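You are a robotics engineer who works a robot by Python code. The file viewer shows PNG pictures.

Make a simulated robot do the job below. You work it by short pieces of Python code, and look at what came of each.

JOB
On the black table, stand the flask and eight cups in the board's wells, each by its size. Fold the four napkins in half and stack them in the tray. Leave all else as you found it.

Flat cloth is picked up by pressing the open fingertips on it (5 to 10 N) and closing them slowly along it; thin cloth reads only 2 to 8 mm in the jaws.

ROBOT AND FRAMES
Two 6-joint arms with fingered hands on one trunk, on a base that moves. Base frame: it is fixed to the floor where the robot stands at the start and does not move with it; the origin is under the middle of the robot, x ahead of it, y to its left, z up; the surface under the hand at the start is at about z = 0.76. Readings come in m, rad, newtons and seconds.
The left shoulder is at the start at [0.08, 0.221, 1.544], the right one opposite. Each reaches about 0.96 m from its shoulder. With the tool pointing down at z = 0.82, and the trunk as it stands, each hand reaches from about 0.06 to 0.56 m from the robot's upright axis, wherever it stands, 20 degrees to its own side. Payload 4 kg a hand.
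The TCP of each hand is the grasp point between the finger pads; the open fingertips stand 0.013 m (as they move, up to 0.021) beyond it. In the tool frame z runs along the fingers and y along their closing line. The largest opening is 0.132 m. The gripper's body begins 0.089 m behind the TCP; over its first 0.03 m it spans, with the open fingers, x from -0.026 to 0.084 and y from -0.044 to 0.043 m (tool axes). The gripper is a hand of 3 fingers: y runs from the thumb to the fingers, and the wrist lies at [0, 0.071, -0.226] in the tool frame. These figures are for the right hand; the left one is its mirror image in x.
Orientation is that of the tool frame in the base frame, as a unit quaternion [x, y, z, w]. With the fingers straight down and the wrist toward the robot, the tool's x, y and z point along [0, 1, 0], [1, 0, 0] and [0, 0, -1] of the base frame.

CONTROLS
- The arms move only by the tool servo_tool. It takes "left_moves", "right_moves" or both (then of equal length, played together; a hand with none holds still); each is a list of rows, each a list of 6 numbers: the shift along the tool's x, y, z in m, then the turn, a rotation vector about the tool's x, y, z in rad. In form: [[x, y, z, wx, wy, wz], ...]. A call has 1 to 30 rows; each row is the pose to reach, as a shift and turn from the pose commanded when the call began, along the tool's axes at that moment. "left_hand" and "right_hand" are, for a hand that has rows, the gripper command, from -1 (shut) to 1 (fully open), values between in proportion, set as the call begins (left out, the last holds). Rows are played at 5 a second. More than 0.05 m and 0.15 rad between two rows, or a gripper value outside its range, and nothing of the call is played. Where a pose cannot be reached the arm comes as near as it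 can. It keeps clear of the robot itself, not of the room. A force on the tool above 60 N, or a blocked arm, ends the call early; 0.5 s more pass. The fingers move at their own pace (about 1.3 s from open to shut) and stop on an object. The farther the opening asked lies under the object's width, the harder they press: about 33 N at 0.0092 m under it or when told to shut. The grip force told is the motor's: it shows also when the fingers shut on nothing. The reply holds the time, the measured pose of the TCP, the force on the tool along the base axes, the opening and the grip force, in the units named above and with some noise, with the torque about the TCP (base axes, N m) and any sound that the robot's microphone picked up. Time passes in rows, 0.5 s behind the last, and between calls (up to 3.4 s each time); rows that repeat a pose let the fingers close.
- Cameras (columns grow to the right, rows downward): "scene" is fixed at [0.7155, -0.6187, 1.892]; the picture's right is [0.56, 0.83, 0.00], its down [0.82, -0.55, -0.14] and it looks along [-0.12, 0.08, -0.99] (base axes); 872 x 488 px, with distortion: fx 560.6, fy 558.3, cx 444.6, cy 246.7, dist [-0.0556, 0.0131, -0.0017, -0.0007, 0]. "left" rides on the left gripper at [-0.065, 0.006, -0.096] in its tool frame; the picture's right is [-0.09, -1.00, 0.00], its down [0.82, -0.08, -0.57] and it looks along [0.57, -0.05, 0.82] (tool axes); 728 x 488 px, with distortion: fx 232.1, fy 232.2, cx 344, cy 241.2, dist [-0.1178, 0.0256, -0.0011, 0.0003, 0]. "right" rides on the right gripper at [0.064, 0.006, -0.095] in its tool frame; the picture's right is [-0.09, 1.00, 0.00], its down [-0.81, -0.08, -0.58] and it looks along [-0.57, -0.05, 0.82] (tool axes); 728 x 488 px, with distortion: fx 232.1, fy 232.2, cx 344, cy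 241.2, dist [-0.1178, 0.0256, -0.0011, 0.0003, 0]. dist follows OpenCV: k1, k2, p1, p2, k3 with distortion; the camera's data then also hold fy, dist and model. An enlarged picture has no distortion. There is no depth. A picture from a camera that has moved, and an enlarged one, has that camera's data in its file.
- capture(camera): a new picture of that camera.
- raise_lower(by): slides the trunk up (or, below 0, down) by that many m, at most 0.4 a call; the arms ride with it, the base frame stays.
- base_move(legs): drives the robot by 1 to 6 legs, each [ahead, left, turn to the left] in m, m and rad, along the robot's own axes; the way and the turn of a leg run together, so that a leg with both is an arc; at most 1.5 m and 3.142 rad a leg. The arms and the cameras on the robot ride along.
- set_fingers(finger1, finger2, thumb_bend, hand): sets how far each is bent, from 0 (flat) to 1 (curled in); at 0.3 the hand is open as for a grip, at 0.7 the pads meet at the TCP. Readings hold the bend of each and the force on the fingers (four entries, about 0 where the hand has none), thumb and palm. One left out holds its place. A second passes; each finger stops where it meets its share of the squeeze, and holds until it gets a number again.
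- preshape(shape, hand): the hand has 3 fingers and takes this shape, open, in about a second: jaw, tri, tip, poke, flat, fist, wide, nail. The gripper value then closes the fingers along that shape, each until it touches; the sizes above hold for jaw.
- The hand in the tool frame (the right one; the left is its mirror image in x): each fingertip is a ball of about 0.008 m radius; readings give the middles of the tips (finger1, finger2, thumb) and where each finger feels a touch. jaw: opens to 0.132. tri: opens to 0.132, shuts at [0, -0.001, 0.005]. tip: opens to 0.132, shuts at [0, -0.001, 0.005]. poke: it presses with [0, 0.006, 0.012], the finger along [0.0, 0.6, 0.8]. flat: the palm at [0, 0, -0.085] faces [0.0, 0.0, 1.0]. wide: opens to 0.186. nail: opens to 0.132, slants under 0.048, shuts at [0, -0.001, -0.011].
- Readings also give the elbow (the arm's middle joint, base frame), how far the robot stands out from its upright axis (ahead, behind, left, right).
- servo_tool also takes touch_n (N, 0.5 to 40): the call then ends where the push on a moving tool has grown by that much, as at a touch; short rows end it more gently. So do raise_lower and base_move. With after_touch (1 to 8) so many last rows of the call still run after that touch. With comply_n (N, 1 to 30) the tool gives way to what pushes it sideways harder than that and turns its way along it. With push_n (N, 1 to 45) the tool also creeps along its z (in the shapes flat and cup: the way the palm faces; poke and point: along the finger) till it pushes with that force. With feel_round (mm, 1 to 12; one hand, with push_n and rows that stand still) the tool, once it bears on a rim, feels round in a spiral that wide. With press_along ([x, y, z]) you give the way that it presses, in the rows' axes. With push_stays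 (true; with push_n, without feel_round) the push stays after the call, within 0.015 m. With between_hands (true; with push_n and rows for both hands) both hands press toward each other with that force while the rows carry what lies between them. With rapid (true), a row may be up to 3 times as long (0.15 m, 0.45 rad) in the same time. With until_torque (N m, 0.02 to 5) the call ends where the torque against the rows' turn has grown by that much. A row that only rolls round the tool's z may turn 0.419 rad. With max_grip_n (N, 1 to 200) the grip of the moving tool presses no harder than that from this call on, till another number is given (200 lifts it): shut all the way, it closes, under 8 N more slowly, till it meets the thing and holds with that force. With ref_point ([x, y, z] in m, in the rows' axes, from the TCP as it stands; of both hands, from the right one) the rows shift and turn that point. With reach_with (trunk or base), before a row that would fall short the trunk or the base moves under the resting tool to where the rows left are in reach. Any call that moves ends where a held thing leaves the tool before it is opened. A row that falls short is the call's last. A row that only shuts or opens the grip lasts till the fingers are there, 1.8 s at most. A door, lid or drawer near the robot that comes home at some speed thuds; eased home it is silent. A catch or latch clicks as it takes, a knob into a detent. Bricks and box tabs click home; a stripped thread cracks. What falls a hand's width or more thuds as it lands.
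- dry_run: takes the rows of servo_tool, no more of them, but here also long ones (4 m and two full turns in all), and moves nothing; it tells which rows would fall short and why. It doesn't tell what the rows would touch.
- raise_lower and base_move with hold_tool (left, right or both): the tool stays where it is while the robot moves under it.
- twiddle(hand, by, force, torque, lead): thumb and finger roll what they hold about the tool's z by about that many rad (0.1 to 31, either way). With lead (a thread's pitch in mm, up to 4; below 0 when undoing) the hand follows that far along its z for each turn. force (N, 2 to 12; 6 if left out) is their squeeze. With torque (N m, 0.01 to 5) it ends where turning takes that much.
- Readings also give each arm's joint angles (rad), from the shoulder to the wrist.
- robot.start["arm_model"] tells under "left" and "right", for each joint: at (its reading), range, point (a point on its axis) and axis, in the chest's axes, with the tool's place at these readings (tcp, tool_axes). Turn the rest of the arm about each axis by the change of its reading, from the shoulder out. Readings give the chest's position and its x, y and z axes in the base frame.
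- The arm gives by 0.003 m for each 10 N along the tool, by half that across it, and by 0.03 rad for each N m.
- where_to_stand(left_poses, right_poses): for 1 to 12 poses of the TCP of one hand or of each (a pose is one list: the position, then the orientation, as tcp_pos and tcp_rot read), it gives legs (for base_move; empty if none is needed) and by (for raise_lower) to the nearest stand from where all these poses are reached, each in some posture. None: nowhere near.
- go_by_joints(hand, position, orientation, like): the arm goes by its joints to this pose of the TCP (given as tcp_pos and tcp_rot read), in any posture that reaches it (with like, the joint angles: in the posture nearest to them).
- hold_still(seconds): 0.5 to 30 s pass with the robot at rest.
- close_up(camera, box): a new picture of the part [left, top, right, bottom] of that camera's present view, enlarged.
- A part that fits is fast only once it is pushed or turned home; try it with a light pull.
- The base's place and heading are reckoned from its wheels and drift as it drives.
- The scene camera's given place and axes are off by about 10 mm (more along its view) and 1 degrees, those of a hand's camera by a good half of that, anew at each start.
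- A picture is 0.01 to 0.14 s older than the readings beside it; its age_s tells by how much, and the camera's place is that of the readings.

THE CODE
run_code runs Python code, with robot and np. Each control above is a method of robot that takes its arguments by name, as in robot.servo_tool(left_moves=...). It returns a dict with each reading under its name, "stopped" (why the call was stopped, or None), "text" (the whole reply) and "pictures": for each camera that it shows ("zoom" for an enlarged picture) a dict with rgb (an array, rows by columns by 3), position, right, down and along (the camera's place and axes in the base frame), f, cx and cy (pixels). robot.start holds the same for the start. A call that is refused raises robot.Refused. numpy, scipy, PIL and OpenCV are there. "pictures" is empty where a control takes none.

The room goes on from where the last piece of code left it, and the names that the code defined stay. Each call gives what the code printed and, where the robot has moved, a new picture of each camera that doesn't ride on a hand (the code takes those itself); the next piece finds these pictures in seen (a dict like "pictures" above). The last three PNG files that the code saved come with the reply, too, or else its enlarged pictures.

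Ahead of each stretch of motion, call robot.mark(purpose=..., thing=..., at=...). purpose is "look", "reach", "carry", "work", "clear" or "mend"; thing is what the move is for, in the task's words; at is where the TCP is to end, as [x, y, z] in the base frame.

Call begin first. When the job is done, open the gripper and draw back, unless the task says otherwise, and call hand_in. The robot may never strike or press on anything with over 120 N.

Request:
begin()

```text
The code runs in /workdir/runs/start0.
clock: 0.0
left_tcp_pos: [0.5601, -0.0947, 0.9972]
left_tcp_rot: [0.707, 0.707, 0.001, -0.001]
left_wrist_force: [0.0, 0.0, 0.0]
left_torque: [0.0, 0.0, 0.0]
left_finger_gap: 0.1319
left_gripper_force: 0.1
left_shape: jaw
left_bend: [0.3, 0.3, 0.3]
left_finger forces: [0.0, 0.1, 0.1, 0.1, 0.1, 0.1]
left_fingertips: [[-0.012, 0.0741, 0.0052], [0.0126, 0.0734, 0.0046], [0.0, -0.0748, 0.0034]]
left_joint angles: [-0.52, 0.813, 0.0, 0.604, 0.361, -2.019, 0.576]
left_elbow: [0.339, 0.072, 1.314]
right_tcp_pos: [0.3709, -0.5704, 0.9227]
right_tcp_rot: [0.707, 0.707, 0.001, -0.001]
right_wrist_force: [0.0, 0.0, 0.0]
right_torque: [0.0, 0.0, 0.0]
right_finger_gap: 0.1319
right_gripper_force: 0.2
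right_shape: jaw
right_bend: [0.3, 0.3, 0.3]
right_finger forces: [0.0, 0.0, 0.0, 0.0, 0.0, 0.0]
right_fingertips: [[0.0124, 0.0739, 0.0052], [-0.0122, 0.0737, 0.0054], [-0.0005, -0.0747, 0.0043]]
right_joint angles: [0.77, 0.335, 0.0, 1.194, -0.517, -2.014, -0.878]
right_elbow: [0.194, -0.332, 1.202]
trunk travel left (down, up): [-0.797, 0.043]
robot x, y, heading: [0.0025, -0.0017, 0.0]
stands out: [0.7, 0.29, 0.32, 0.63]
chest position: [0.0043, -0.0027, 1.5439]
chest axes: [[1.0, 0.0, -0.0028], [0.0, 1.0, 0.0018], [0.0028, -0.0018, 1.0]]
at 0 s; pictures: scene
```

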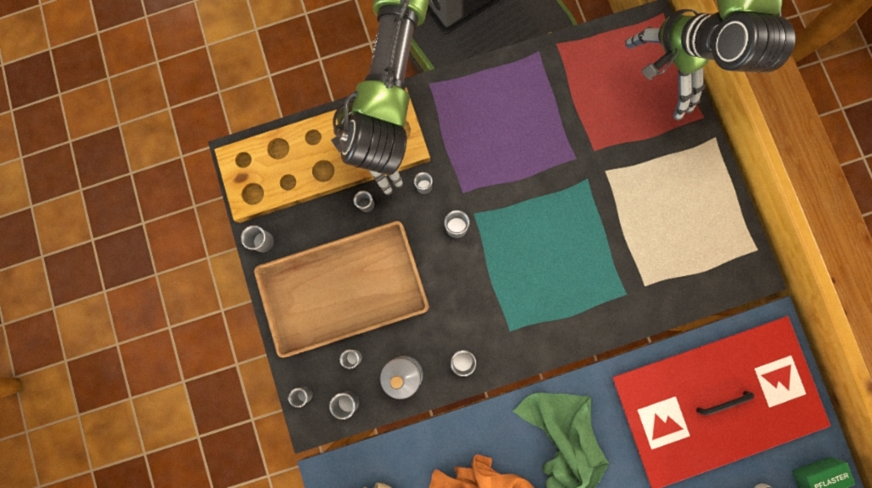

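```python
from PIL import Image
import cv2, json
print(robot.start.keys())
for k,v in robot.start.items():
    if k not in ('pictures','text'): print(k, v)
for k,v in robot.start['pictures']['scene'].items():
    if k!='rgb': print(k,v)
L=robot.capture(camera='left'); R=robot.capture(camera='right')
Image.fromarray(L['pictures']['left']['rgb']).save('l.png')
Image.fromarray(R['pictures']['right']['rgb']).save('r.png')
Image.fromarray(robot.start['pictures']['scene']['rgb']).resize((1744,976),Image.LANCZOS).save('s.png')
print(L['text'])
```

```text
dict_keys(['stopped', 'text', 'clock', 'left_tcp_pos', 'left_tcp_rot', 'left_wrist_force', 'left_torque', 'left_finger_gap', 'left_gripper_force', 'left_shape', 'left_bend', 'left_finger forces', 'left_fingertips', 'left_joint angles', 'left_elbow', 'right_tcp_pos', 'right_tcp_rot', 'right_wrist_force', 'right_torque', 'right_finger_gap', 'right_gripper_force', 'right_shape', 'right_bend', 'right_finger forces', 'right_fingertips', 'right_joint angles', 'right_elbow', 'trunk travel left (down, up)', 'robot x, y, heading', 'stands out', 'chest position', 'chest axes', 'pictures', 'arm_model'])
stopped None
clock 0.0
left_tcp_pos [0.5601, -0.0947, 0.9972]
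left_tcp_rot [0.707, 0.707, 0.001, -0.001]
left_wrist_force [0.0, 0.0, 0.0]
left_torque [0.0, 0.0, 0.0]
left_finger_gap 0.1319
left_gripper_force 0.1
left_shape jaw
left_bend [0.3, 0.3, 0.3]
left_finger forces [0.0, 0.1, 0.1, 0.1, 0.1, 0.1]
left_fingertips [[-0.012, 0.0741, 0.0052], [0.0126, 0.0734, 0.0046], [0.0, -0.0748, 0.0034]]
left_joint angles [-0.52, 0.813, 0.0, 0.604, 0.361, -2.019, 0.576]
left_elbow [0.339, 0.072, 1.314]
right_tcp_pos [0.3709, -0.5704, 0.9227]
right_tcp_rot [0.707, 0.707, 0.001, -0.001]
right_wrist_force [0.0, 0.0, 0.0]
right_torque [0.0, 0.0, 0.0]
right_finger_gap 0.1319
right_gripper_force 0.2
right_shape jaw
right_bend [0.3, 0.3, 0.3]
right_finger forces [0.0, 0.0, 0.0, 0.0, 0.0, 0.0]
right_fingertips [[0.0124, 0.0739, 0.0052], [-0.0122, 0.0737, 0.0054], [-0.0005, -0.0747, 0.0043]]
right_joint angles [0.77, 0.335, 0.0, 1.194, -0.517, -2.014, -0.878]
right_elbow [0.194, -0.332, 1.202]
trunk travel left (down, up) [-0.797, 0.043]
robot x, y, heading [0.0025, -0.0017, 0.0]
stands out [0.7, 0.29, 0.32, 0.63]
chest position [0.0043, -0.0027, 1.5439]
chest axes [[1.0, 0.0, -0.0028], [0.0, 1.0, 0.0018], [0.0028, -0.0018, 1.0]]
arm_model {'left': {'at': [-0.52011, 0.8142, 0.0, 0.60458, 0.36216, -2.01917, 0.57666], 'range': [[-1.8675, 1.8675], [-1.15192, 2.16421], [0.0, 0.0], [0.03491, 2.56563], [-2.86234, 2.86234], [-2.00713, 2.00713], [-3.00197, 3.00197]], 'point': [[0.0755, 0.2237, 0.1036], [0.0757, 0.2236, 0.0], [0.1469, 0.1828, -0.077], [0.3356, 0.0747, -0.2289], [0.4246, 0.0237, -0.2826], [0.6242, -0.0906, -0.3171], [0.5795, -0.0908, -0.371]], 'axis': [[-0.0028, 0.0018, 1.0], [-0.497, -0.8678, 0.0002], [0.0, 0.0, 0.0], [-0.497, -0.8678, 0.0002], [-0.8582, 0.4915, 0.1482], [-0.4192, -0.8375, 0.3505], [0.6391, 0.002, 0.7692]], 'slides': [False, False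, False, False, False, False, False], 'tcp': [0.5546, -0.0912, -0.5431], 'tool_axes': [[-0.0003, 1.0, -0.0024], [1.0, 0.0003, 0.0049], [0.0049, -0.0024, -1.0]]}, 'right': {'at': [0.77004, 0.3358, 0.0, 1.19415, -0.51732, -2.01341, -0.87825], 'range': [[-1.8675, 1.8675], [-1.15192, 2.16421], [0.0, 0.0], [0.03491, 2.56563], [-2.86234, 2.86234], [-2.00713, 2.00713], [-3.00197, 3.00197]], 'point': [[0.0755, -0.2179, 0.1043], [0.0757, -0.2181, 0.0007], [0.1027, -0.2441, -0.1054], [0.1911, -0.3297, -0.3403], [0.2686, -0.4048, -0.3823], [0.4355, -0.5666, -0.3911], [0.3907, -0.5667, -0.4449]], 'axis': [[0.0028, -0.0018, -1.0], [-0.6961, -0.7179, -0.0006], [0.0, 0.0, 0.0], [-0.6961, -0.7179, -0.0006], [0.7174, -0.6956, -0.0377], [-0.5919, -0.6372, 0.4936], [-0.6392, -0.0019, -0.769]], 'slides': [False, False, False, False, False, False, False], 'tcp': [0.3658, -0.5671, -0.617], 'tool_axes': [[0.0001, 1.0, -0.0026], [1.0, -0.0001, 0.0047], [0.0047, -0.0026, -1.0]]}}
position [ 0.7155 -0.6187  1.892 ]
right [0.557  0.8305 0.    ]
down [ 0.822  -0.5512 -0.1433]
along [-0.119   0.0798 -0.9897]
f 560.6
cx 444.6
cy 246.7
fy 558.3
dist [-0.0556  0.0131 -0.0017 -0.0007  0.    ]
model radial
age_s 0.037
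taken
at 0 s; pictures: l.png, r.png, s.png
```

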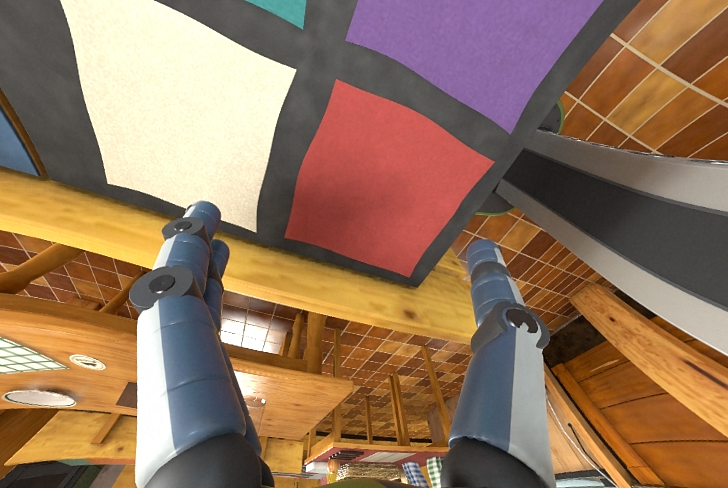

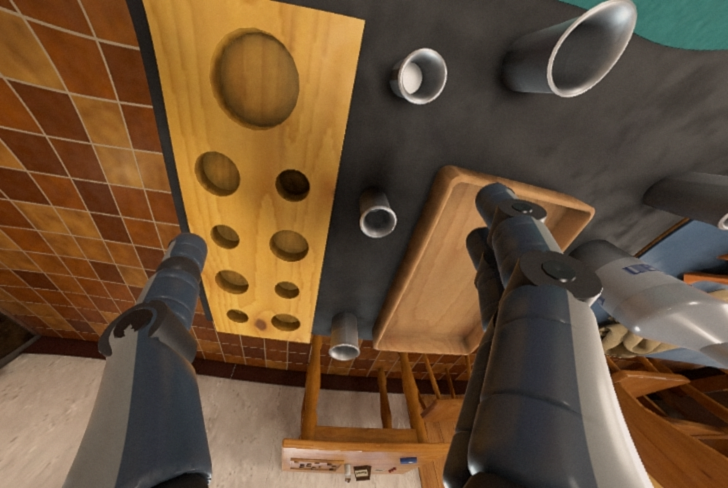

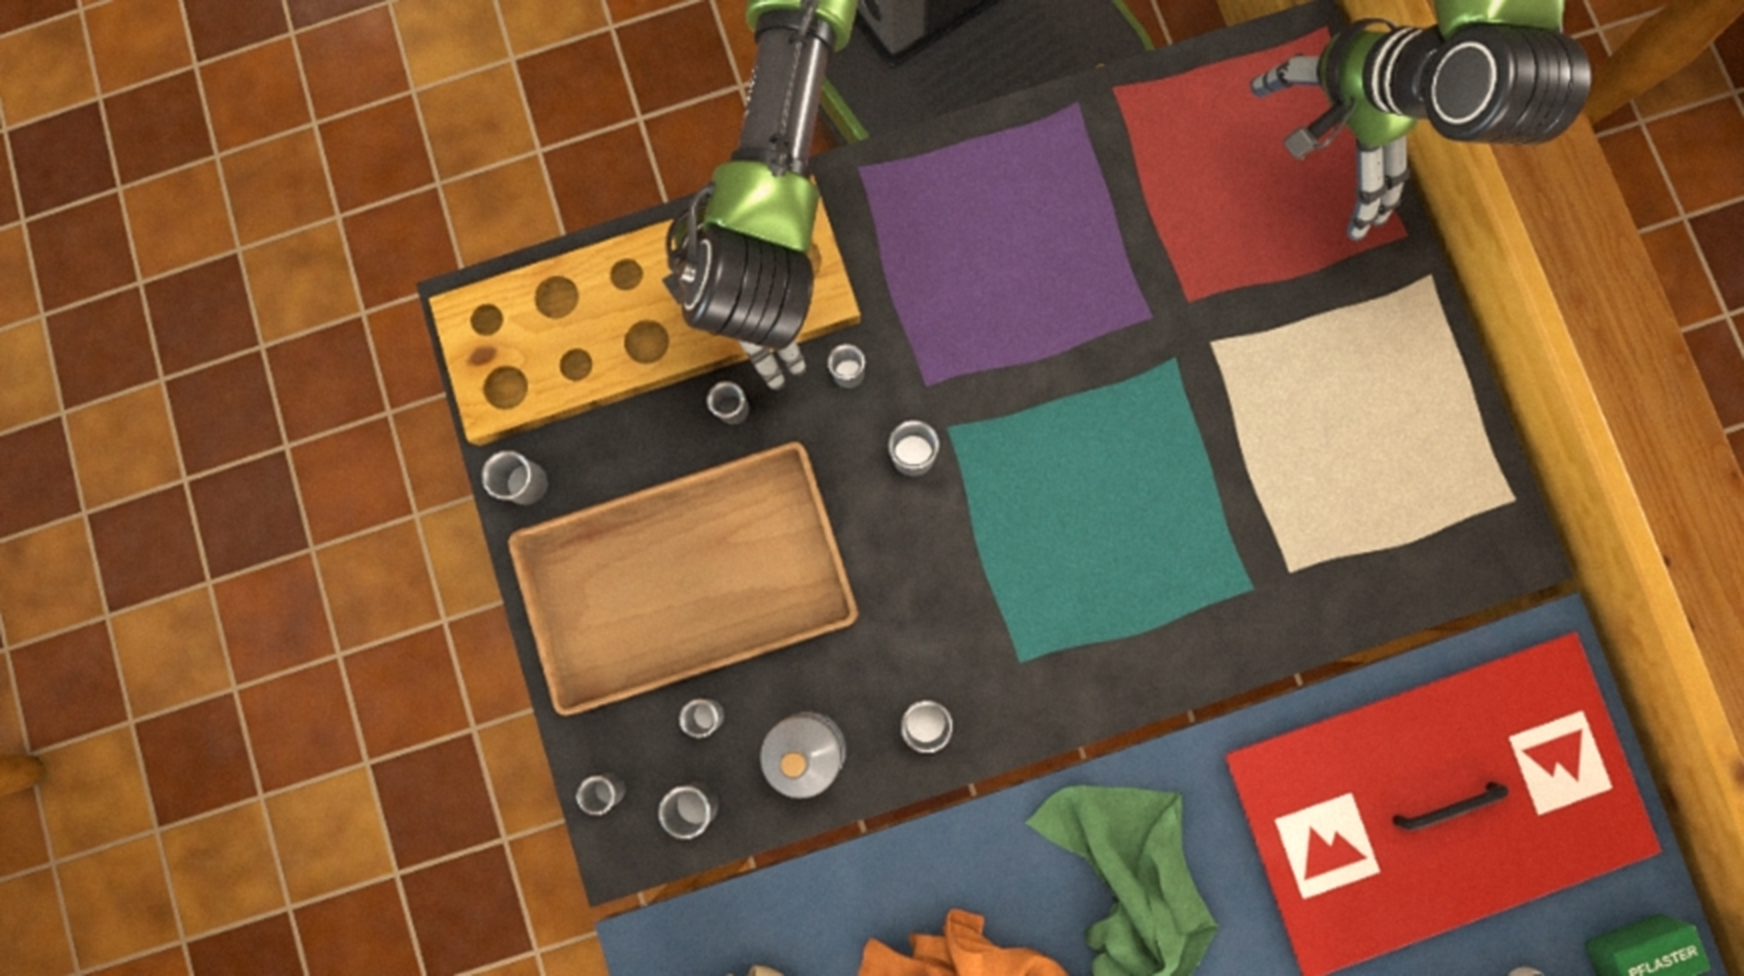

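```python
def camdata(p): return {k:(np.array(v) if k in('position','right','down','along','dist') else v) for k,v in p.items()}
def zoom(cam,box,name=None):
    r=robot.close_up(camera=cam,box=box); p=r['pictures']['zoom']
    if name: Image.fromarray(p['rgb']).save(name)
    return p
Z1=zoom('scene',[200,80,480,280],'z1.png')
Z2=zoom('scene',[260,320,500,450],'z2.png')
Z3=zoom('scene',[230,200,450,370],'z3.png')
for Z in (Z1,Z2,Z3):
    print({k:v for k,v in Z.items() if k!='rgb'},Z['rgb'].shape)
print({k:v for k,v in R['pictures']['right'].items() if k!='rgb'})
print({k:v for k,v in L['pictures']['left'].items() if k!='rgb'})
```

```text
{'position': array([ 0.7155, -0.6187,  1.892 ]), 'right': array([0.557 , 0.8305, 0.    ]), 'down': array([ 0.822 , -0.5512, -0.1433]), 'along': array([-0.119 ,  0.0798, -0.9897]), 'f': 1343.7, 'cx': 690.2, 'cy': 405.7, 'age_s': 0.037} (487, 872, 3)
{'position': array([ 0.7155, -0.6187,  1.892 ]), 'right': array([0.557 , 0.8305, 0.    ]), 'down': array([ 0.822 , -0.5512, -0.1433]), 'along': array([-0.119 ,  0.0798, -0.9897]), 'f': 2011.7, 'cx': 671.1, 'cy': -260.7, 'age_s': 0.037} (487, 872, 3)
{'position': array([ 0.7155, -0.6187,  1.892 ]), 'right': array([0.557 , 0.8305, 0.    ]), 'down': array([ 0.822 , -0.5512, -0.1433]), 'along': array([-0.119 ,  0.0798, -0.9897]), 'f': 1584.0, 'cx': 734.5, 'cy': 133.0, 'age_s': 0.037} (487, 872, 3)
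{'position': array([ 0.3765, -0.5068,  1.019 ]), 'right': array([ 0.9957, -0.0923, -0.0013]), 'down': array([-0.0749, -0.8151,  0.5746]), 'along': array([-0.0541, -0.572 , -0.8184]), 'f': 232.1, 'cx': 344.0, 'cy': 241.2, 'fy': 232.2, 'dist': array([-0.1178,  0.0256, -0.0011,  0.0003,  0.    ]), 'model': 'radial', 'age_s': 0.042}
{'position': array([ 0.5667, -0.1607,  1.0932]), 'right': array([-0.9957, -0.093 ,  0.001 ]), 'down': array([-0.0754,  0.8146,  0.5751]), 'along': array([-0.0544,  0.5726, -0.8181]), 'f': 232.1, 'cx': 344.0, 'cy': 241.2, 'fy': 232.2, 'dist': array([-0.1178,  0.0256, -0.0011,  0.0003,  0.    ]), 'model': 'radial', 'age_s': 0.052}
at 0 s; pictures: z1.png, z2.png, z3.png
```

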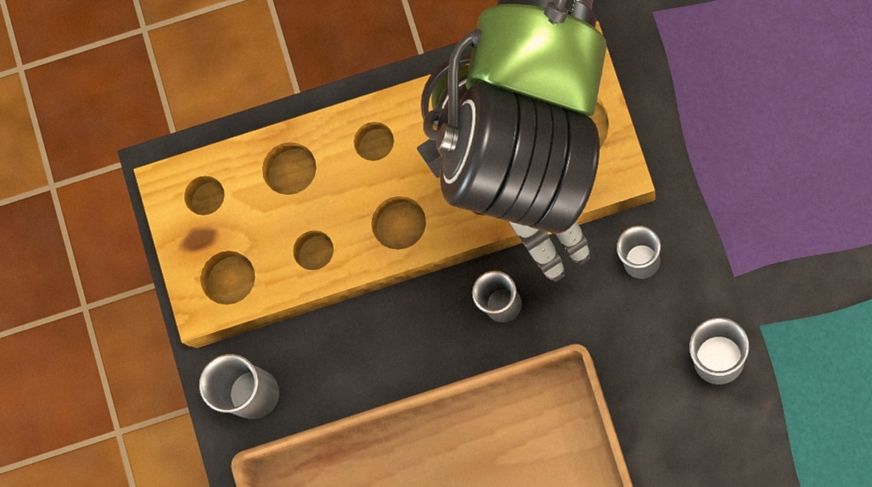

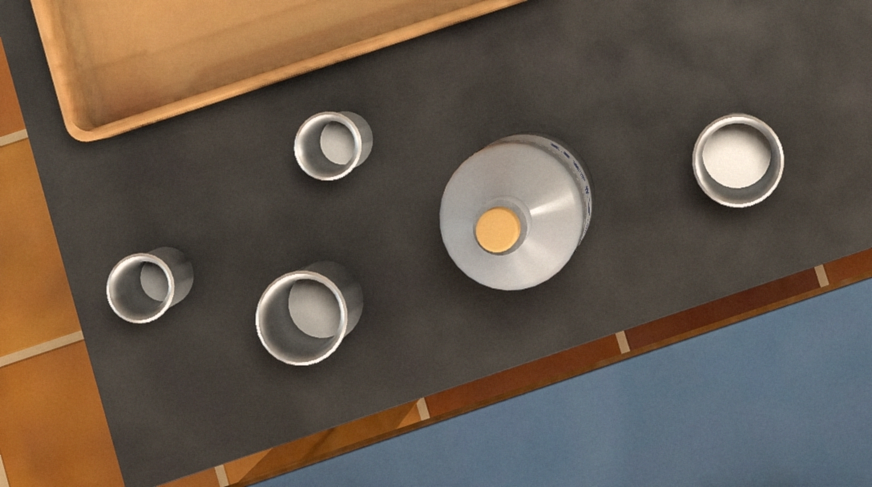

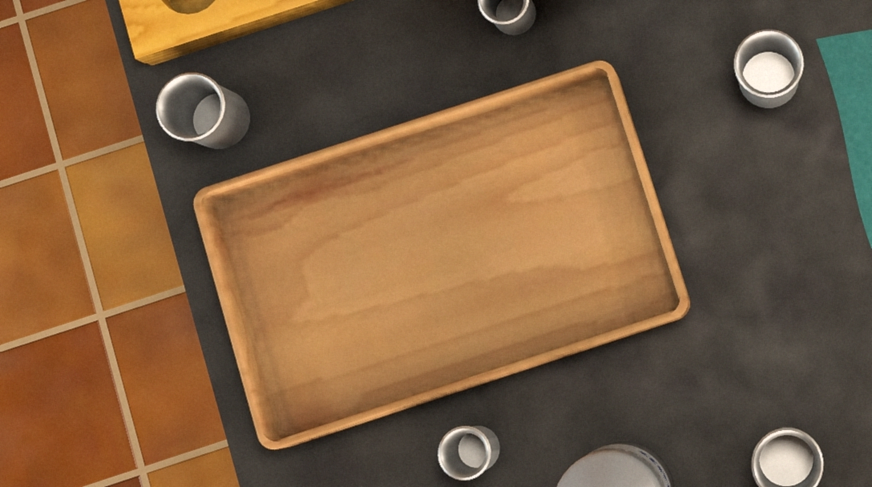

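```python
from scipy.spatial.transform import Rotation as Rot
def Kd(p):
    K=np.array([[p['f'],0,p['cx']],[0,p.get('fy',p['f']),p['cy']],[0,0,1.]])
    d=np.array(p.get('dist',np.zeros(5)),float)
    return K,d
def Rm(p):
    M=np.array([p['right'],p['down'],p['along']],float)
    U,_,Vt=np.linalg.svd(M); return U@Vt
def ray(p,uv):
    K,d=Kd(p)
    n=cv2.undistortPointsIter(np.array(uv,float).reshape(-1,1,2),K,d,None,None,(3,50,1e-9)).reshape(-1,2)
    v=np.c_[n,np.ones(len(n))]@Rm(p)
    return v/np.linalg.norm(v,axis=1,keepdims=True)
def hit(p,uv,z):
    v=ray(p,uv); o=np.array(p['position'])
    out=o+v*((z-o[2])/v[:,2])[:,None]
    return out if np.ndim(uv)>1 else out[0]
def proj(p,X):
    K,d=Kd(p); X=np.array(X,float); 
    c=(X.reshape(-1,3)-np.array(p['position']))@Rm(p).T
    x=c[:,0]/c[:,2]; y=c[:,1]/c[:,2]; r2=x*x+y*y
    rad=1+d[0]*r2+d[1]*r2*r2+d[4]*r2**3
    xd=x*rad+2*d[2]*x*y+d[3]*(r2+2*x*x); yd=y*rad+d[2]*(r2+2*y*y)+2*d[3]*x*y
    uv=np.c_[K[0,0]*xd+K[0,2],K[1,1]*yd+K[1,2]]
    uv[c[:,2]<=0]=-1e4
    return uv if X.ndim>1 else uv[0]
def ortho(p,z,xr,yr,res=0.001,grid=0.05,name=None):
    # image: up = +x , left = +y
    xs=np.arange(xr[1],xr[0],-res); ys=np.arange(yr[1],yr[0],-res)
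    Y,X=np.meshgrid(ys,xs)
    uv=proj(p,np.c_[X.ravel(),Y.ravel(),np.full(X.size,z)]).astype(np.float32)
    im=cv2.remap(p['rgb'],uv[:,0].reshape(X.shape),uv[:,1].reshape(X.shape),cv2.INTER_CUBIC)
    im=np.ascontiguousarray(im)
    if grid:
        ov=im.copy()
        for x in np.arange(np.ceil(xr[0]/grid)*grid,xr[1],grid):
            r=int(round((xr[1]-x)/res)); cv2.line(ov,(0,r),(im.shape[1],r),(0,255,255),1)
        for y in np.arange(np.ceil(yr[0]/grid)*grid,yr[1],grid):
            c=int(round((yr[1]-y)/res)); cv2.line(ov,(c,0),(c,im.shape[0]),(0,255,255),1)
        im=cv2.addWeighted(ov,0.3,im,0.7,0)
        for x in np.arange(np.ceil(xr[0]/grid)*grid,xr[1],grid):
            r=int(round((xr[1]-x)/res)); cv2.putText(im,'%.2f'%x,(2,r-2),0,0.4,(255,255,255),1)
        for y in np.arange(np.ceil(yr[0]/grid)*grid,yr[1],grid):
            c=int(round((yr[1]-y)/res)); cv2.putText(im,'%.2f'%y,(c+2,12),0,0.35,(255,255,255),1)
    if name: Image.fromarray(im).save(name)
    return im
S0=robot.start['pictures']['scene']
ortho(S0,0.76,(-0.15,1.15),(-1.25,0.35),res=0.00125,grid=0.1,name='o.png');
```

```text
at 0 s; pictures: o.png
```

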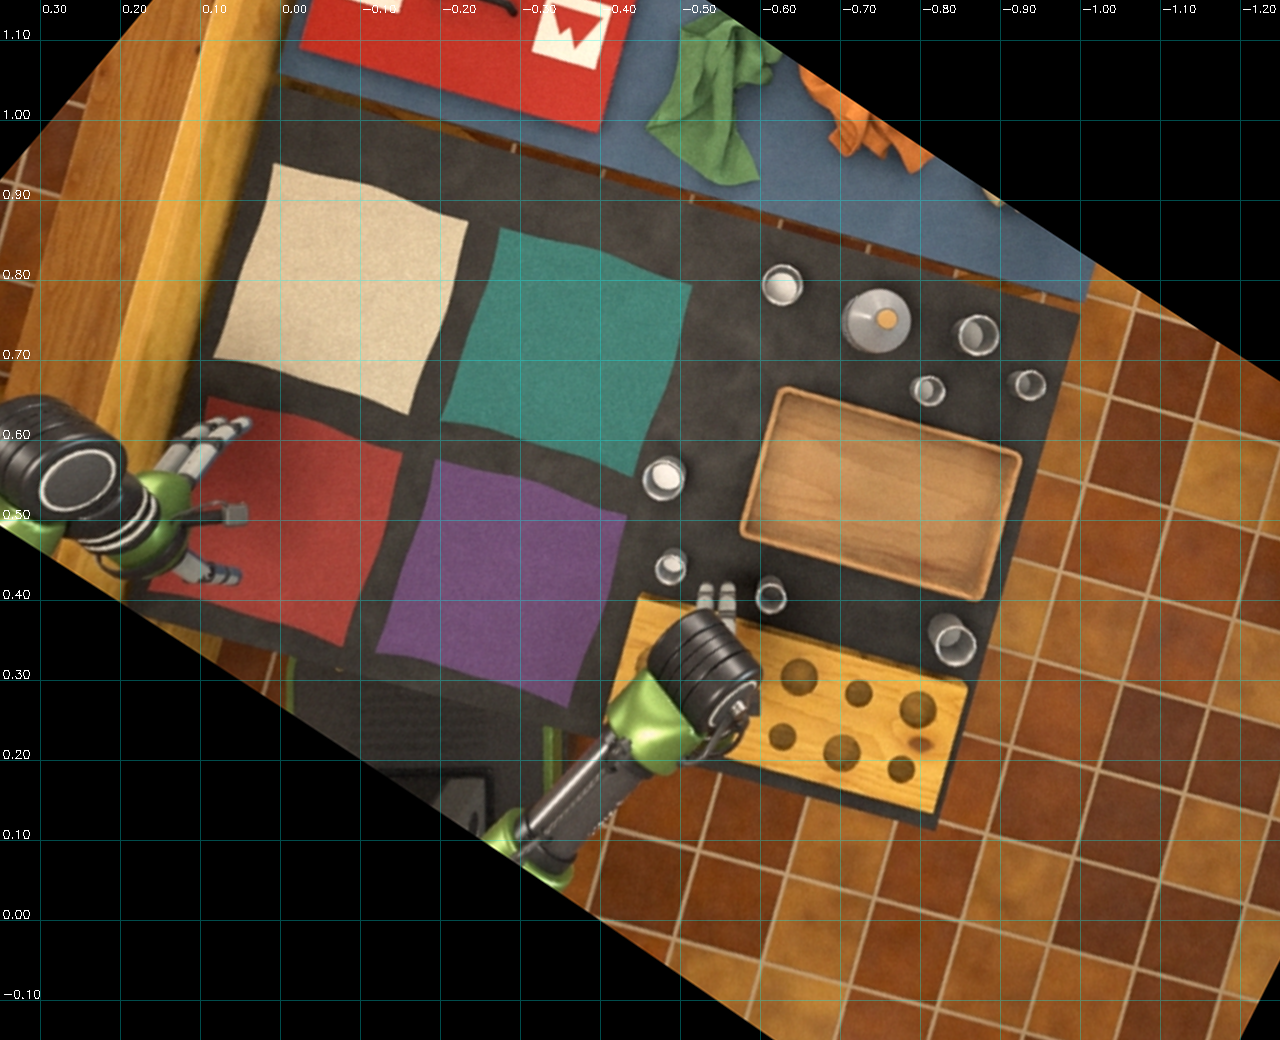

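```python
RZ1=zoom('right',[150,0,450,200],'z1.png')
RZ2=zoom('right',[180,160,460,370],'z2.png')
RZ3=zoom('right',[540,140,728,400],'z3.png')
for Z in (RZ1,RZ2,RZ3):
    print({k:v for k,v in Z.items() if k!='rgb'},Z['rgb'].shape)
```

```text
{'position': array([ 0.3765, -0.5068,  1.019 ]), 'right': array([ 0.9957, -0.0923, -0.0013]), 'down': array([-0.0749, -0.8151,  0.5746]), 'along': array([-0.0541, -0.572 , -0.8184]), 'f': 477.4, 'cx': 470.2, 'cy': 570.6, 'age_s': 0.042} (485, 728, 3)
{'position': array([ 0.3765, -0.5068,  1.019 ]), 'right': array([ 0.9957, -0.0923, -0.0013]), 'down': array([-0.0749, -0.8151,  0.5746]), 'along': array([-0.0541, -0.572 , -0.8184]), 'f': 490.9, 'cx': 423.9, 'cy': 184.4, 'age_s': 0.042} (485, 728, 3)
{'position': array([ 0.3765, -0.5068,  1.019 ]), 'right': array([ 0.9957, -0.0923, -0.0013]), 'down': array([-0.0749, -0.8151,  0.5746]), 'along': array([-0.0541, -0.572 , -0.8184]), 'f': 375.7, 'cx': 28.9, 'cy': 187.8, 'age_s': 0.042} (485, 728, 3)
at 0 s; pictures: z1.png, z2.png, z3.png
```

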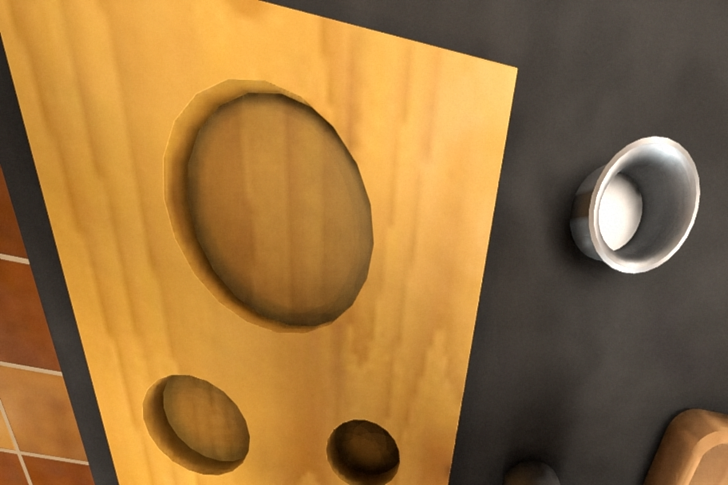

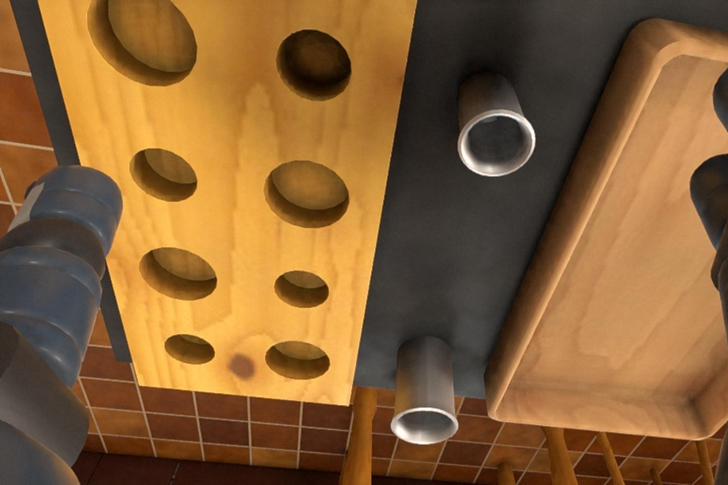

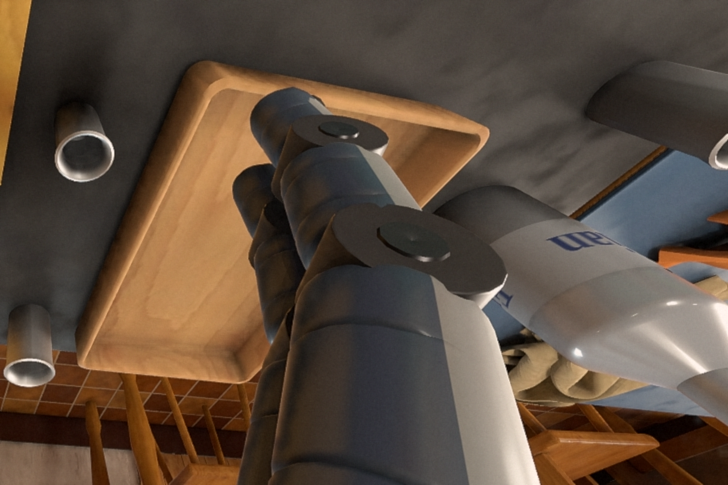

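```python
items={'L1':(256,239),'S1':(363,201),'S2':(423,182),'L2':(456,223),'L3':(463,363),'F':(401,377),'S3':(350,359),'L4':(343,405),'S4':(299,397)}
ZS={}
tiles=[]
for k,(u,v) in items.items():
    ZS[k]=zoom('scene',[u-72,v-40,u+73,v+41])
    tiles.append(ZS[k]['rgb'][43:443,236:636])
im=np.vstack([np.hstack(tiles[i*3:i*3+3]) for i in range(3)])
Image.fromarray(im).save('t.png')
print([(k,Z['f'],Z['cx'],Z['cy']) for k,Z in ZS.items()])
```

```text
[('L1', 3310.6, 1555.7, 285.5), ('S1', 3346.7, 921.9, 515.2), ('S2', 3350.1, 562.2, 629.3), ('L2', 3353.7, 364.6, 383.2), ('L3', 3315.5, 322.7, -454.1), ('F', 3305.3, 691.9, -536.1), ('S3', 3295.1, 993.6, -427.3), ('L4', 3261.6, 1030.8, -693.6), ('S4', 3248.4, 1286.6, -644.4)]
at 0 s; pictures: t.png
```

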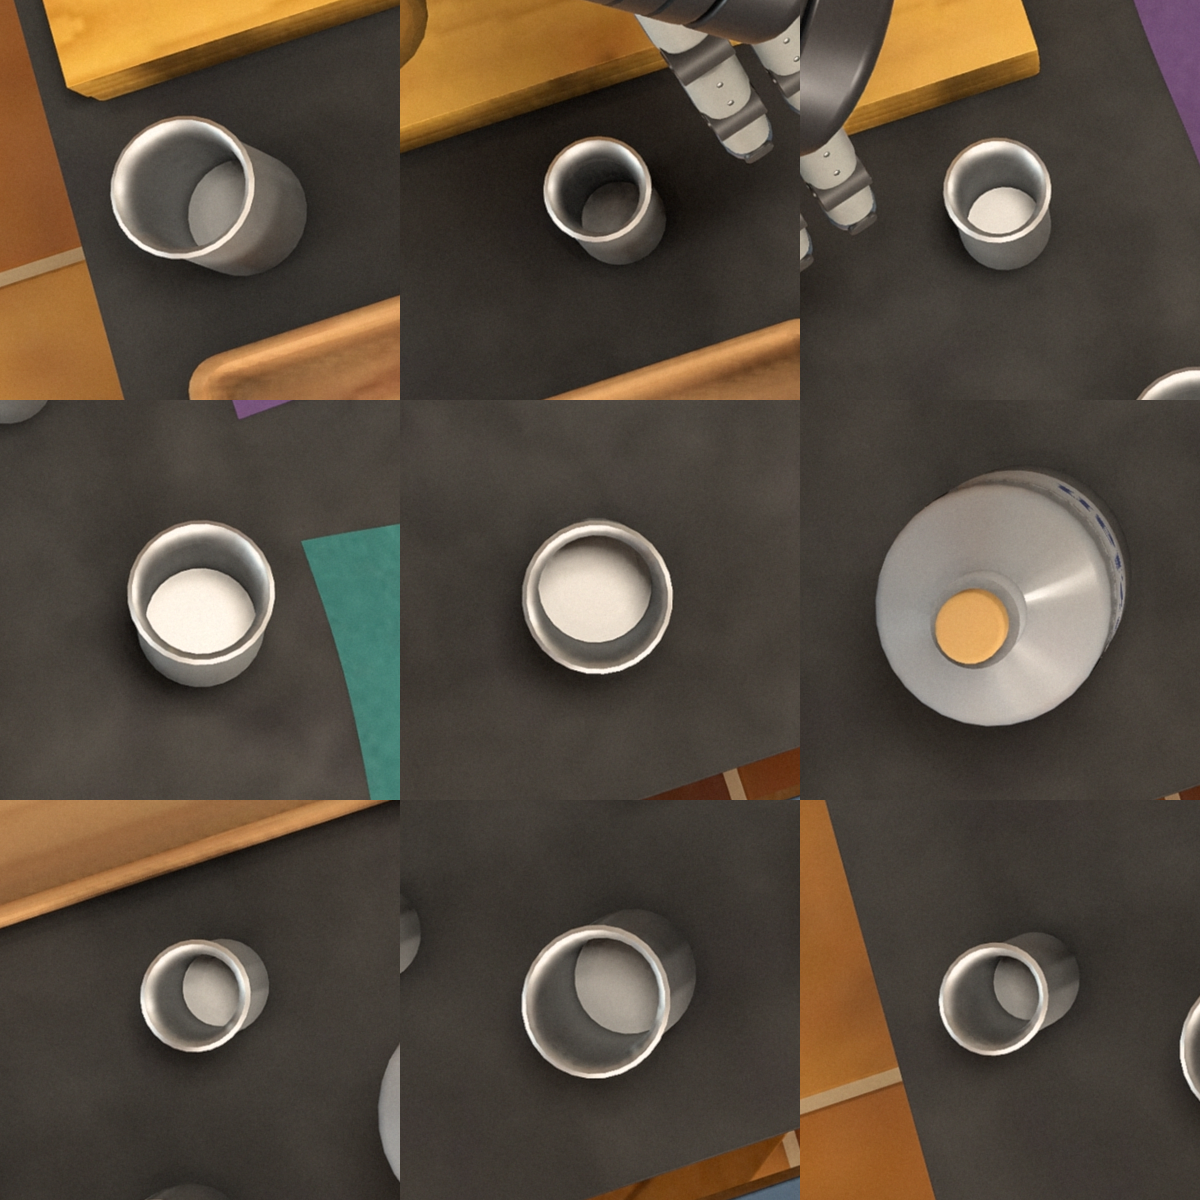

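```python
from scipy.optimize import least_squares
from scipy.ndimage import map_coordinates, gaussian_filter
R0=R['pictures']['right']; L0=L['pictures']['left']
def tri(obs):
    A=np.zeros((3,3)); b=np.zeros(3); rs=[]
    for p,uv in obs:
        v=ray(p,uv)[0]; o=np.array(p['position']); M=np.eye(3)-np.outer(v,v); A+=M; b+=M@o; rs.append((M,o))
    X=np.linalg.solve(A,b)
    return X,[round(np.linalg.norm(M@(X-o)),4) for M,o in rs]
pairs={'bA':[(Z1,(134,168)),(RZ2,(139,386))],'bB':[(Z1,(184,344)),(RZ2,(352,405))],'bC':[(Z1,(655,191)),(RZ1,(517,68))],
'n4':[(Z1,(204.5,195.5)),(RZ2,(190,349))],'n3':[(Z1,(289.5,168)),(RZ2,(178,274))],'n2':[(Z1,(374,141)),(RZ2,(164,175))],
'f4':[(Z1,(228,277)),(RZ2,(297,360))],'f3':[(Z1,(313.5,250)),(RZ2,(301,289))],'f2':[(Z1,(399,223)),(RZ2,(307,194))],
'S2':[(ZS['S2'],(236+198,43+190)),(RZ1,(644,205))],'S1':[(ZS['S1'],(236+198,43+190)),(RZ2,(497,143))],'L1':[(ZS['L1'],(236+182,43+187)),(RZ2,(424,426))],
'L2':[(ZS['L2'],(236+201,43+192)),(R0,(592,48))],
'cream_a':[(S0,(605.5,171)),(L0,(296,70))],'cream_b':[(S0,(716,137.5)),(L0,(257,232))],'cream_c':[(S0,(757.5,250)),(L0,(107,183))],
'red_a':[(S0,(594.5,150.5)),(L0,(336,79))],'red_b':[(S0,(557,44)),(L0,(494,162))],'red_c':[(S0,(703.5,118)),(L0,(285,237))],'red_d':[(S0,(664,13)),(L0,(411,277))],
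'pur_a':[(S0,(576,158.5)),(L0,(346,41))],'pur_b':[(S0,(539.5,51)),(L0,(510,134))],'teal_a':[(S0,(588,179.5)),(L0,(304,30))]}
for k,o in pairs.items():
    X,e=tri(o); print(k,X.round(4),e)
```

```text
bA [ 0.1562 -0.8016  0.8173] [np.float64(0.0075), np.float64(0.0075)]
bB [ 0.3003 -0.8481  0.8089] [np.float64(0.0106), np.float64(0.0106)]
bC [ 0.4002 -0.4483  0.7389] [np.float64(0.0039), np.float64(0.0039)]
n4 [ 0.2072 -0.7656  0.8161] [np.float64(0.0086), np.float64(0.0086)]
n3 [ 0.2288 -0.6942  0.821 ] [np.float64(0.0084), np.float64(0.0084)]
n2 [ 0.2529 -0.6236  0.8303] [np.float64(0.0076), np.float64(0.0076)]
f4 [ 0.2734 -0.7875  0.8114] [np.float64(0.0103), np.float64(0.0103)]
f3 [ 0.2938 -0.717   0.8137] [np.float64(0.0105), np.float64(0.0105)]
f2 [ 0.3142 -0.6468  0.8158] [np.float64(0.0107), np.float64(0.0107)]
S2 [ 0.4449 -0.4968  0.7884] [np.float64(0.0067), np.float64(0.0067)]
S1 [ 0.4091 -0.6192  0.8176] [np.float64(0.0117), np.float64(0.0117)]
L1 [ 0.357  -0.8304  0.8365] [np.float64(0.0114), np.float64(0.0114)]
L2 [ 0.5589 -0.4893  0.8187] [np.float64(0.0038), np.float64(0.0038)]
cream_a [ 0.6289 -0.1695  0.7782] [np.float64(0.0071), np.float64(0.0071)]
cream_b [0.7068 0.0919 0.7354] [np.float64(0.0067), np.float64(0.0067)]
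cream_c [ 0.9452 -0.0024  0.7645] [np.float64(0.0067), np.float64(0.0067)]
red_a [ 0.582  -0.165   0.7885] [np.float64(0.0063), np.float64(0.0063)]
red_b [ 0.3592 -0.0968  0.7979] [np.float64(0.003), np.float64(0.003)]
red_c [0.6561 0.1044 0.7249] [np.float64(0.0055), np.float64(0.0055)]
red_d [0.4077 0.1596 0.7574] [np.float64(0.0107), np.float64(0.0107)]
pur_a [ 0.5741 -0.2034  0.7814] [np.float64(0.0059), np.float64(0.0059)]
pur_b [ 0.35   -0.1341  0.7935] [np.float64(0.0024), np.float64(0.0024)]
teal_a [ 0.622  -0.209   0.7757] [np.float64(0.0079), np.float64(0.0079)]
at 0 s; pictures: none, as the robot has not moved
```

```python
def tool(r,h):
    return np.array(r[h+'_tcp_pos']),Rot.from_quat(r[h+'_tcp_rot']).as_matrix()
def tips(r,h):
    p,M=tool(r,h); return p+np.array(r[h+'_fingertips'])@M.T
def drawballs(p,P,rad=0.008,col=(255,0,0),im=None):
    im=np.ascontiguousarray(p['rgb'].copy()) if im is None else im
    for X in P:
        v=X-np.array(p['position']); v/=np.linalg.norm(v)
        a=np.cross(v,[0.3,0.5,0.8]); a/=np.linalg.norm(a); b=np.cross(v,a)
        t=np.linspace(0,2*np.pi,40)
        uv=proj(p,X+rad*(np.outer(np.cos(t),a)+np.outer(np.sin(t),b)))
        cv2.polylines(im,[np.round(uv*16).astype(np.int32)],True,col,1,cv2.LINE_AA,4)
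    return im
st=robot.start
ZA=zoom('scene',[330,135,475,216]); ZB=zoom('scene',[600,20,780,125])
RA=zoom('right',[130,200,250,300]); RB=zoom('right',[440,170,570,280])
LA=zoom('left',[140,180,260,290]); LB=zoom('left',[430,220,550,320])
Image.fromarray(np.vstack([drawballs(ZA,tips(st,'right')),drawballs(ZB,tips(st,'left'))])).save('z1.png')
Image.fromarray(np.vstack([np.hstack([drawballs(RA,tips(st,'right')),drawballs(RB,tips(st,'right'))]),np.hstack([drawballs(LA,tips(st,'left')),drawballs(LB,tips(st,'left'))])])).save('z2.png')
```

```text
at 0 s; pictures: z1.png, z2.png
```

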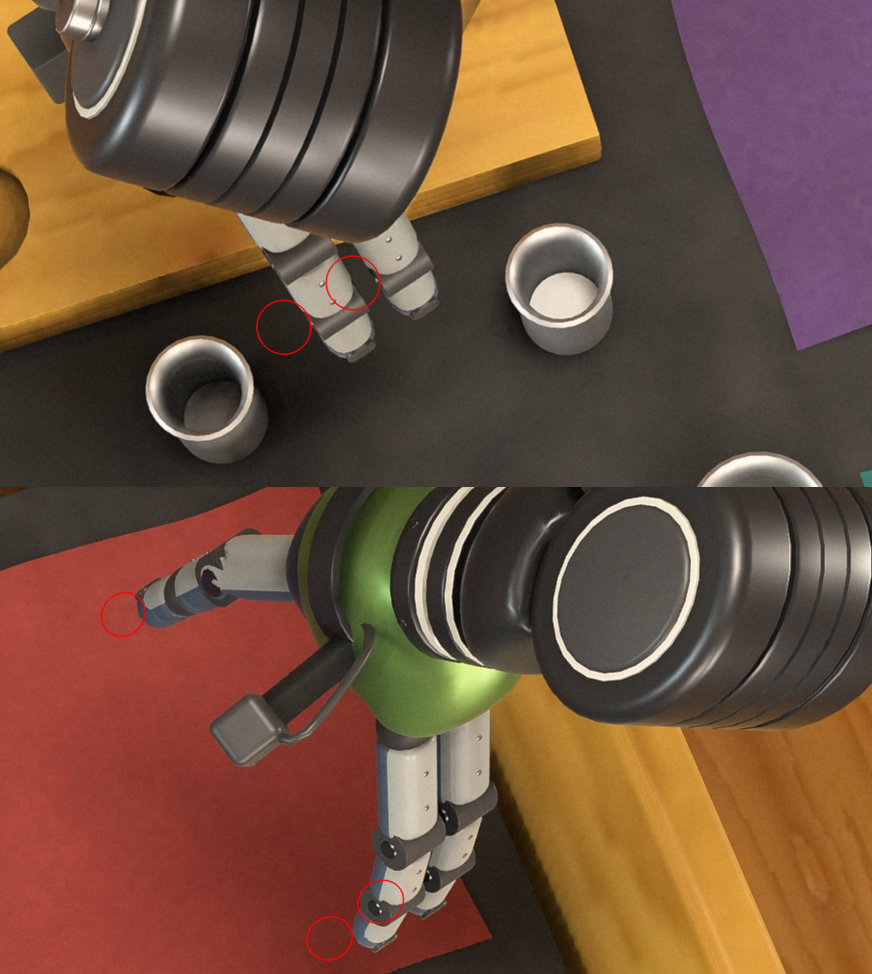

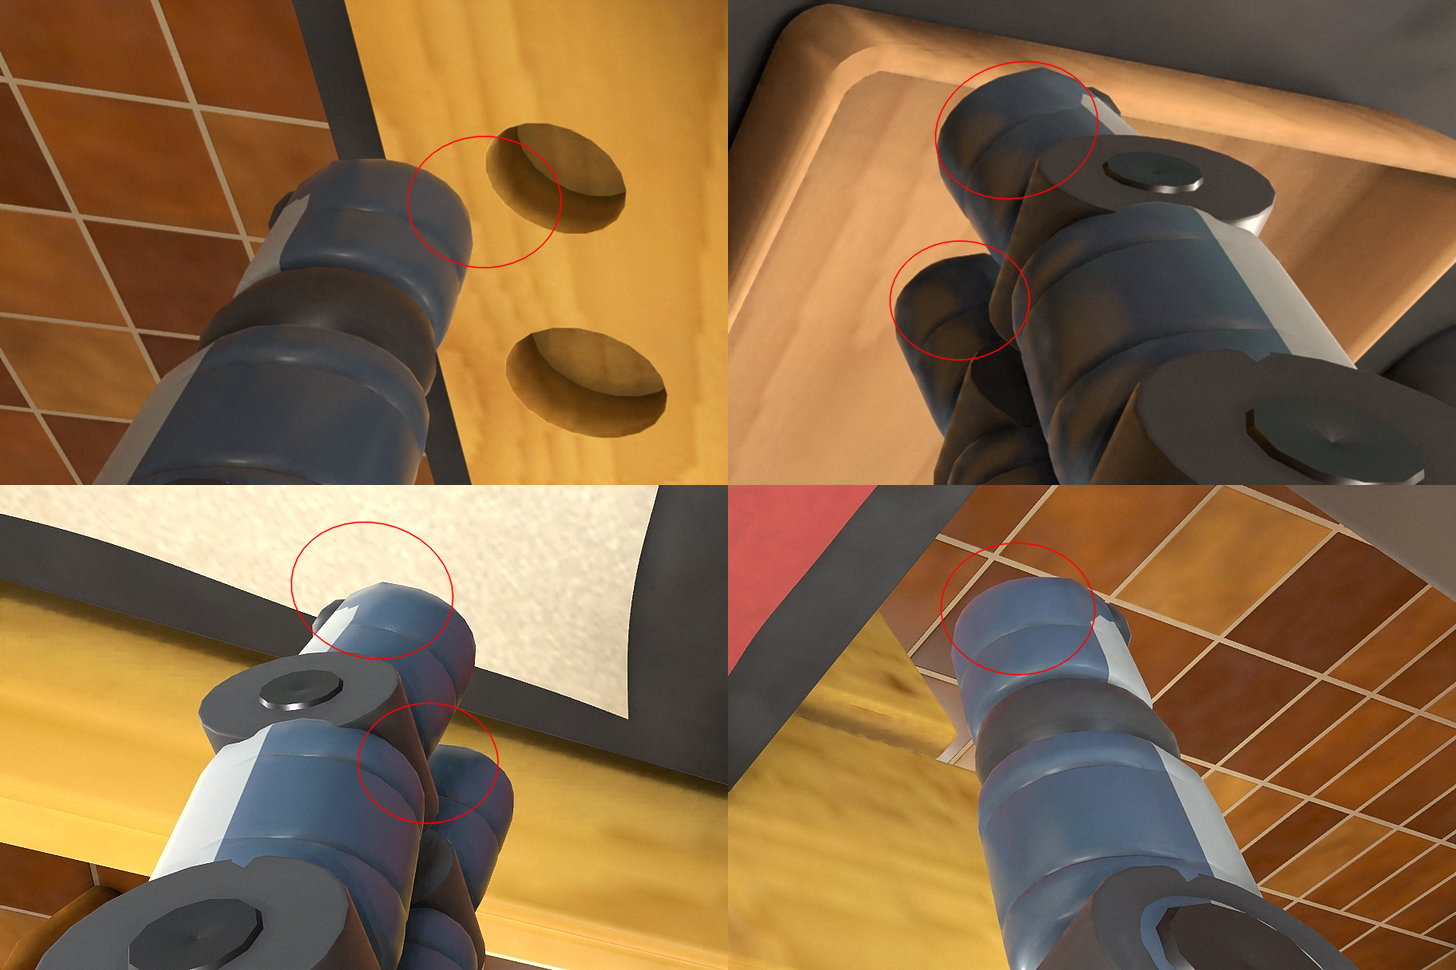

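```python
CAL={'scene':np.zeros(6),'left':np.zeros(6),'right':np.zeros(6)}
def corr(p,c):
    M=Rm(p); q=dict(p)
    q['position']=np.array(p['position'])+c[:3]@M
    M2=Rot.from_rotvec(c[3:]).as_matrix().T@M
    q['right'],q['down'],q['along']=M2
    return q
def camname(p):
    if np.allclose(p['position'],S0['position'],atol=1e-3): return 'scene'
    return p.get('cam')
for p in (R0,RZ1,RZ2,RZ3,RA,RB): p['cam']='right'
for p in (L0,LA,LB): p['cam']='left'
tr=tips(st,'right'); tl=tips(st,'left')
known=[(ZA,(347,333),tr[1]),(ZA,(413,291),tr[0]),(ZB,(160,118),tl[2]),(ZB,(376,441),tl[0]),(ZB,(427,407),tl[1]),
(RA,(395,222),tr[2]),(RB,(297,135),tr[0]),(RB,(237,312),tr[1]),(LA,(395,160),tl[0]),(LA,(450,315),tl[1]),(LB,(307,155),tl[2])]
groups={'board':['bA','bB','bC','n4','n3','n2','f4','f3','f2'],'nap':[k for k in pairs if '_' in k],'S':['S1','S2'],'L':['L1','L2']}
def runBA(pairs,known,groups):
    names=list(pairs); gn=list(groups)
    gof={k:g for g in gn for k in groups[g]}
    X0=np.array([tri(pairs[k])[0] for k in names])
    x0=np.r_[np.zeros(18),[0.79]*len(gn),X0.ravel()]
    def un(x):
        C={'scene':x[:6],'left':x[6:12],'right':x[12:18]}
        return C,dict(zip(gn,x[18:18+len(gn)])),dict(zip(names,x[18+len(gn):].reshape(-1,3)))
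    def res(x):
        C,G,P=un(x); r=[C['scene']/np.r_[.008,.008,.015,[.012]*3]]
        for h in('left','right'): r.append(C[h]/np.r_[[.004]*3,[.007]*3])
        for k in names:
            for p,uv in pairs[k]:
                cn=camname(p); s=max(0.7,p['f']/(560 if cn=='scene' else 232)*0.35)
                r.append((proj(corr(p,C[cn]),P[k])-uv)/s)
            if k in gof: r.append([(P[k][2]-G[gof[k]])/0.0007])
        for p,uv,X in known:
            d=np.linalg.norm(X-p['position'])
            r.append((proj(corr(p,C[camname(p)]),X)-uv)/(p['f']*0.0015/d))
        return np.concatenate(r)
    s=least_squares(res,x0,loss='soft_l1')
    cov=np.linalg.inv(s.jac.T@s.jac)
    return un(s.x),un(np.sqrt(np.diag(cov))),s
(C,G,P),(sC,sG,sP),s=runBA(pairs,known,groups)
np.set_printoptions(precision=4,suppress=True,linewidth=150)
print(s.cost,len(s.fun)); print(C); print(sC); print(G,sG)
for k in P: print(k,P[k],sP[k])
CAL.update(C)
```

```text
18.117913396715558 155
{'scene': array([ 0.0048, -0.0031, -0.0044, -0.0023, -0.0231,  0.0078]), 'left': array([-0.0031, -0.0045, -0.0004,  0.0011,  0.0055,  0.0138]), 'right': array([ 0.0057, -0.0023,  0.0094, -0.0017, -0.0058,  0.0084])}
{'scene': array([0.0062, 0.0049, 0.0025, 0.0048, 0.0055, 0.0023]), 'left': array([0.0011, 0.0011, 0.0012, 0.005 , 0.0046, 0.0035]), 'right': array([0.001 , 0.0008, 0.0009, 0.0033, 0.0049, 0.0035])}
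{'board': np.float64(0.7922138859353045), 'nap': np.float64(0.7610150281499887), 'S': np.float64(0.8123614951232685), 'L': np.float64(0.8246838247030673)} {'board': np.float64(0.0016976099142364774), 'nap': np.float64(0.002243705393716514), 'S': np.float64(0.001665704610877362), 'L': np.float64(0.0016238126173172942)}
bA [ 0.1306 -0.8274  0.7927] [0.0021 0.0024 0.0019]
bB [ 0.287  -0.8707  0.7923] [0.0014 0.0023 0.0018]
bC [ 0.401  -0.469   0.7921] [0.0008 0.0009 0.0018]
n4 [ 0.1857 -0.7891  0.7922] [0.0017 0.0021 0.0018]
n3 [ 0.2064 -0.7158  0.7922] [0.0016 0.0017 0.0018]
n2 [ 0.2279 -0.6431  0.7922] [0.0015 0.0014 0.0018]
f4 [ 0.2582 -0.8095  0.7921] [0.0014 0.0021 0.0018]
f3 [ 0.2795 -0.7368  0.7922] [0.0013 0.0017 0.0017]
f2 [ 0.3011 -0.6636  0.792 ] [0.0011 0.0014 0.0018]
S2 [ 0.4393 -0.5089  0.8124] [0.0007 0.0008 0.0017]
S1 [ 0.4036 -0.6293  0.8124] [0.0008 0.0011 0.0016]
L1 [ 0.3471 -0.8495  0.8243] [0.0013 0.002  0.0016]
L2 [ 0.5497 -0.5004  0.8251] [0.0011 0.001  0.0016]
cream_a [ 0.6243 -0.1783  0.761 ] [0.0013 0.0015 0.0023]
cream_b [0.6964 0.0587 0.761 ] [0.0018 0.0027 0.0023]
cream_c [ 0.9363 -0.019   0.7612] [0.0029 0.0022 0.0023]
red_a [ 0.5759 -0.1718  0.7611] [0.0013 0.0015 0.0023]
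red_b [ 0.3359 -0.0941  0.761 ] [0.0021 0.002  0.0023]
red_c [0.648  0.0644 0.761 ] [0.0017 0.0027 0.0023]
red_d [0.4072 0.1428 0.761 ] [0.0023 0.0035 0.0023]
pur_a [ 0.5675 -0.212   0.7609] [0.0012 0.0014 0.0023]
pur_b [ 0.3281 -0.1353  0.761 ] [0.0021 0.0018 0.0023]
teal_a [ 0.6159 -0.2187  0.7609] [0.0014 0.0014 0.0023]
at 0 s; pictures: none, as the robot has not moved
```

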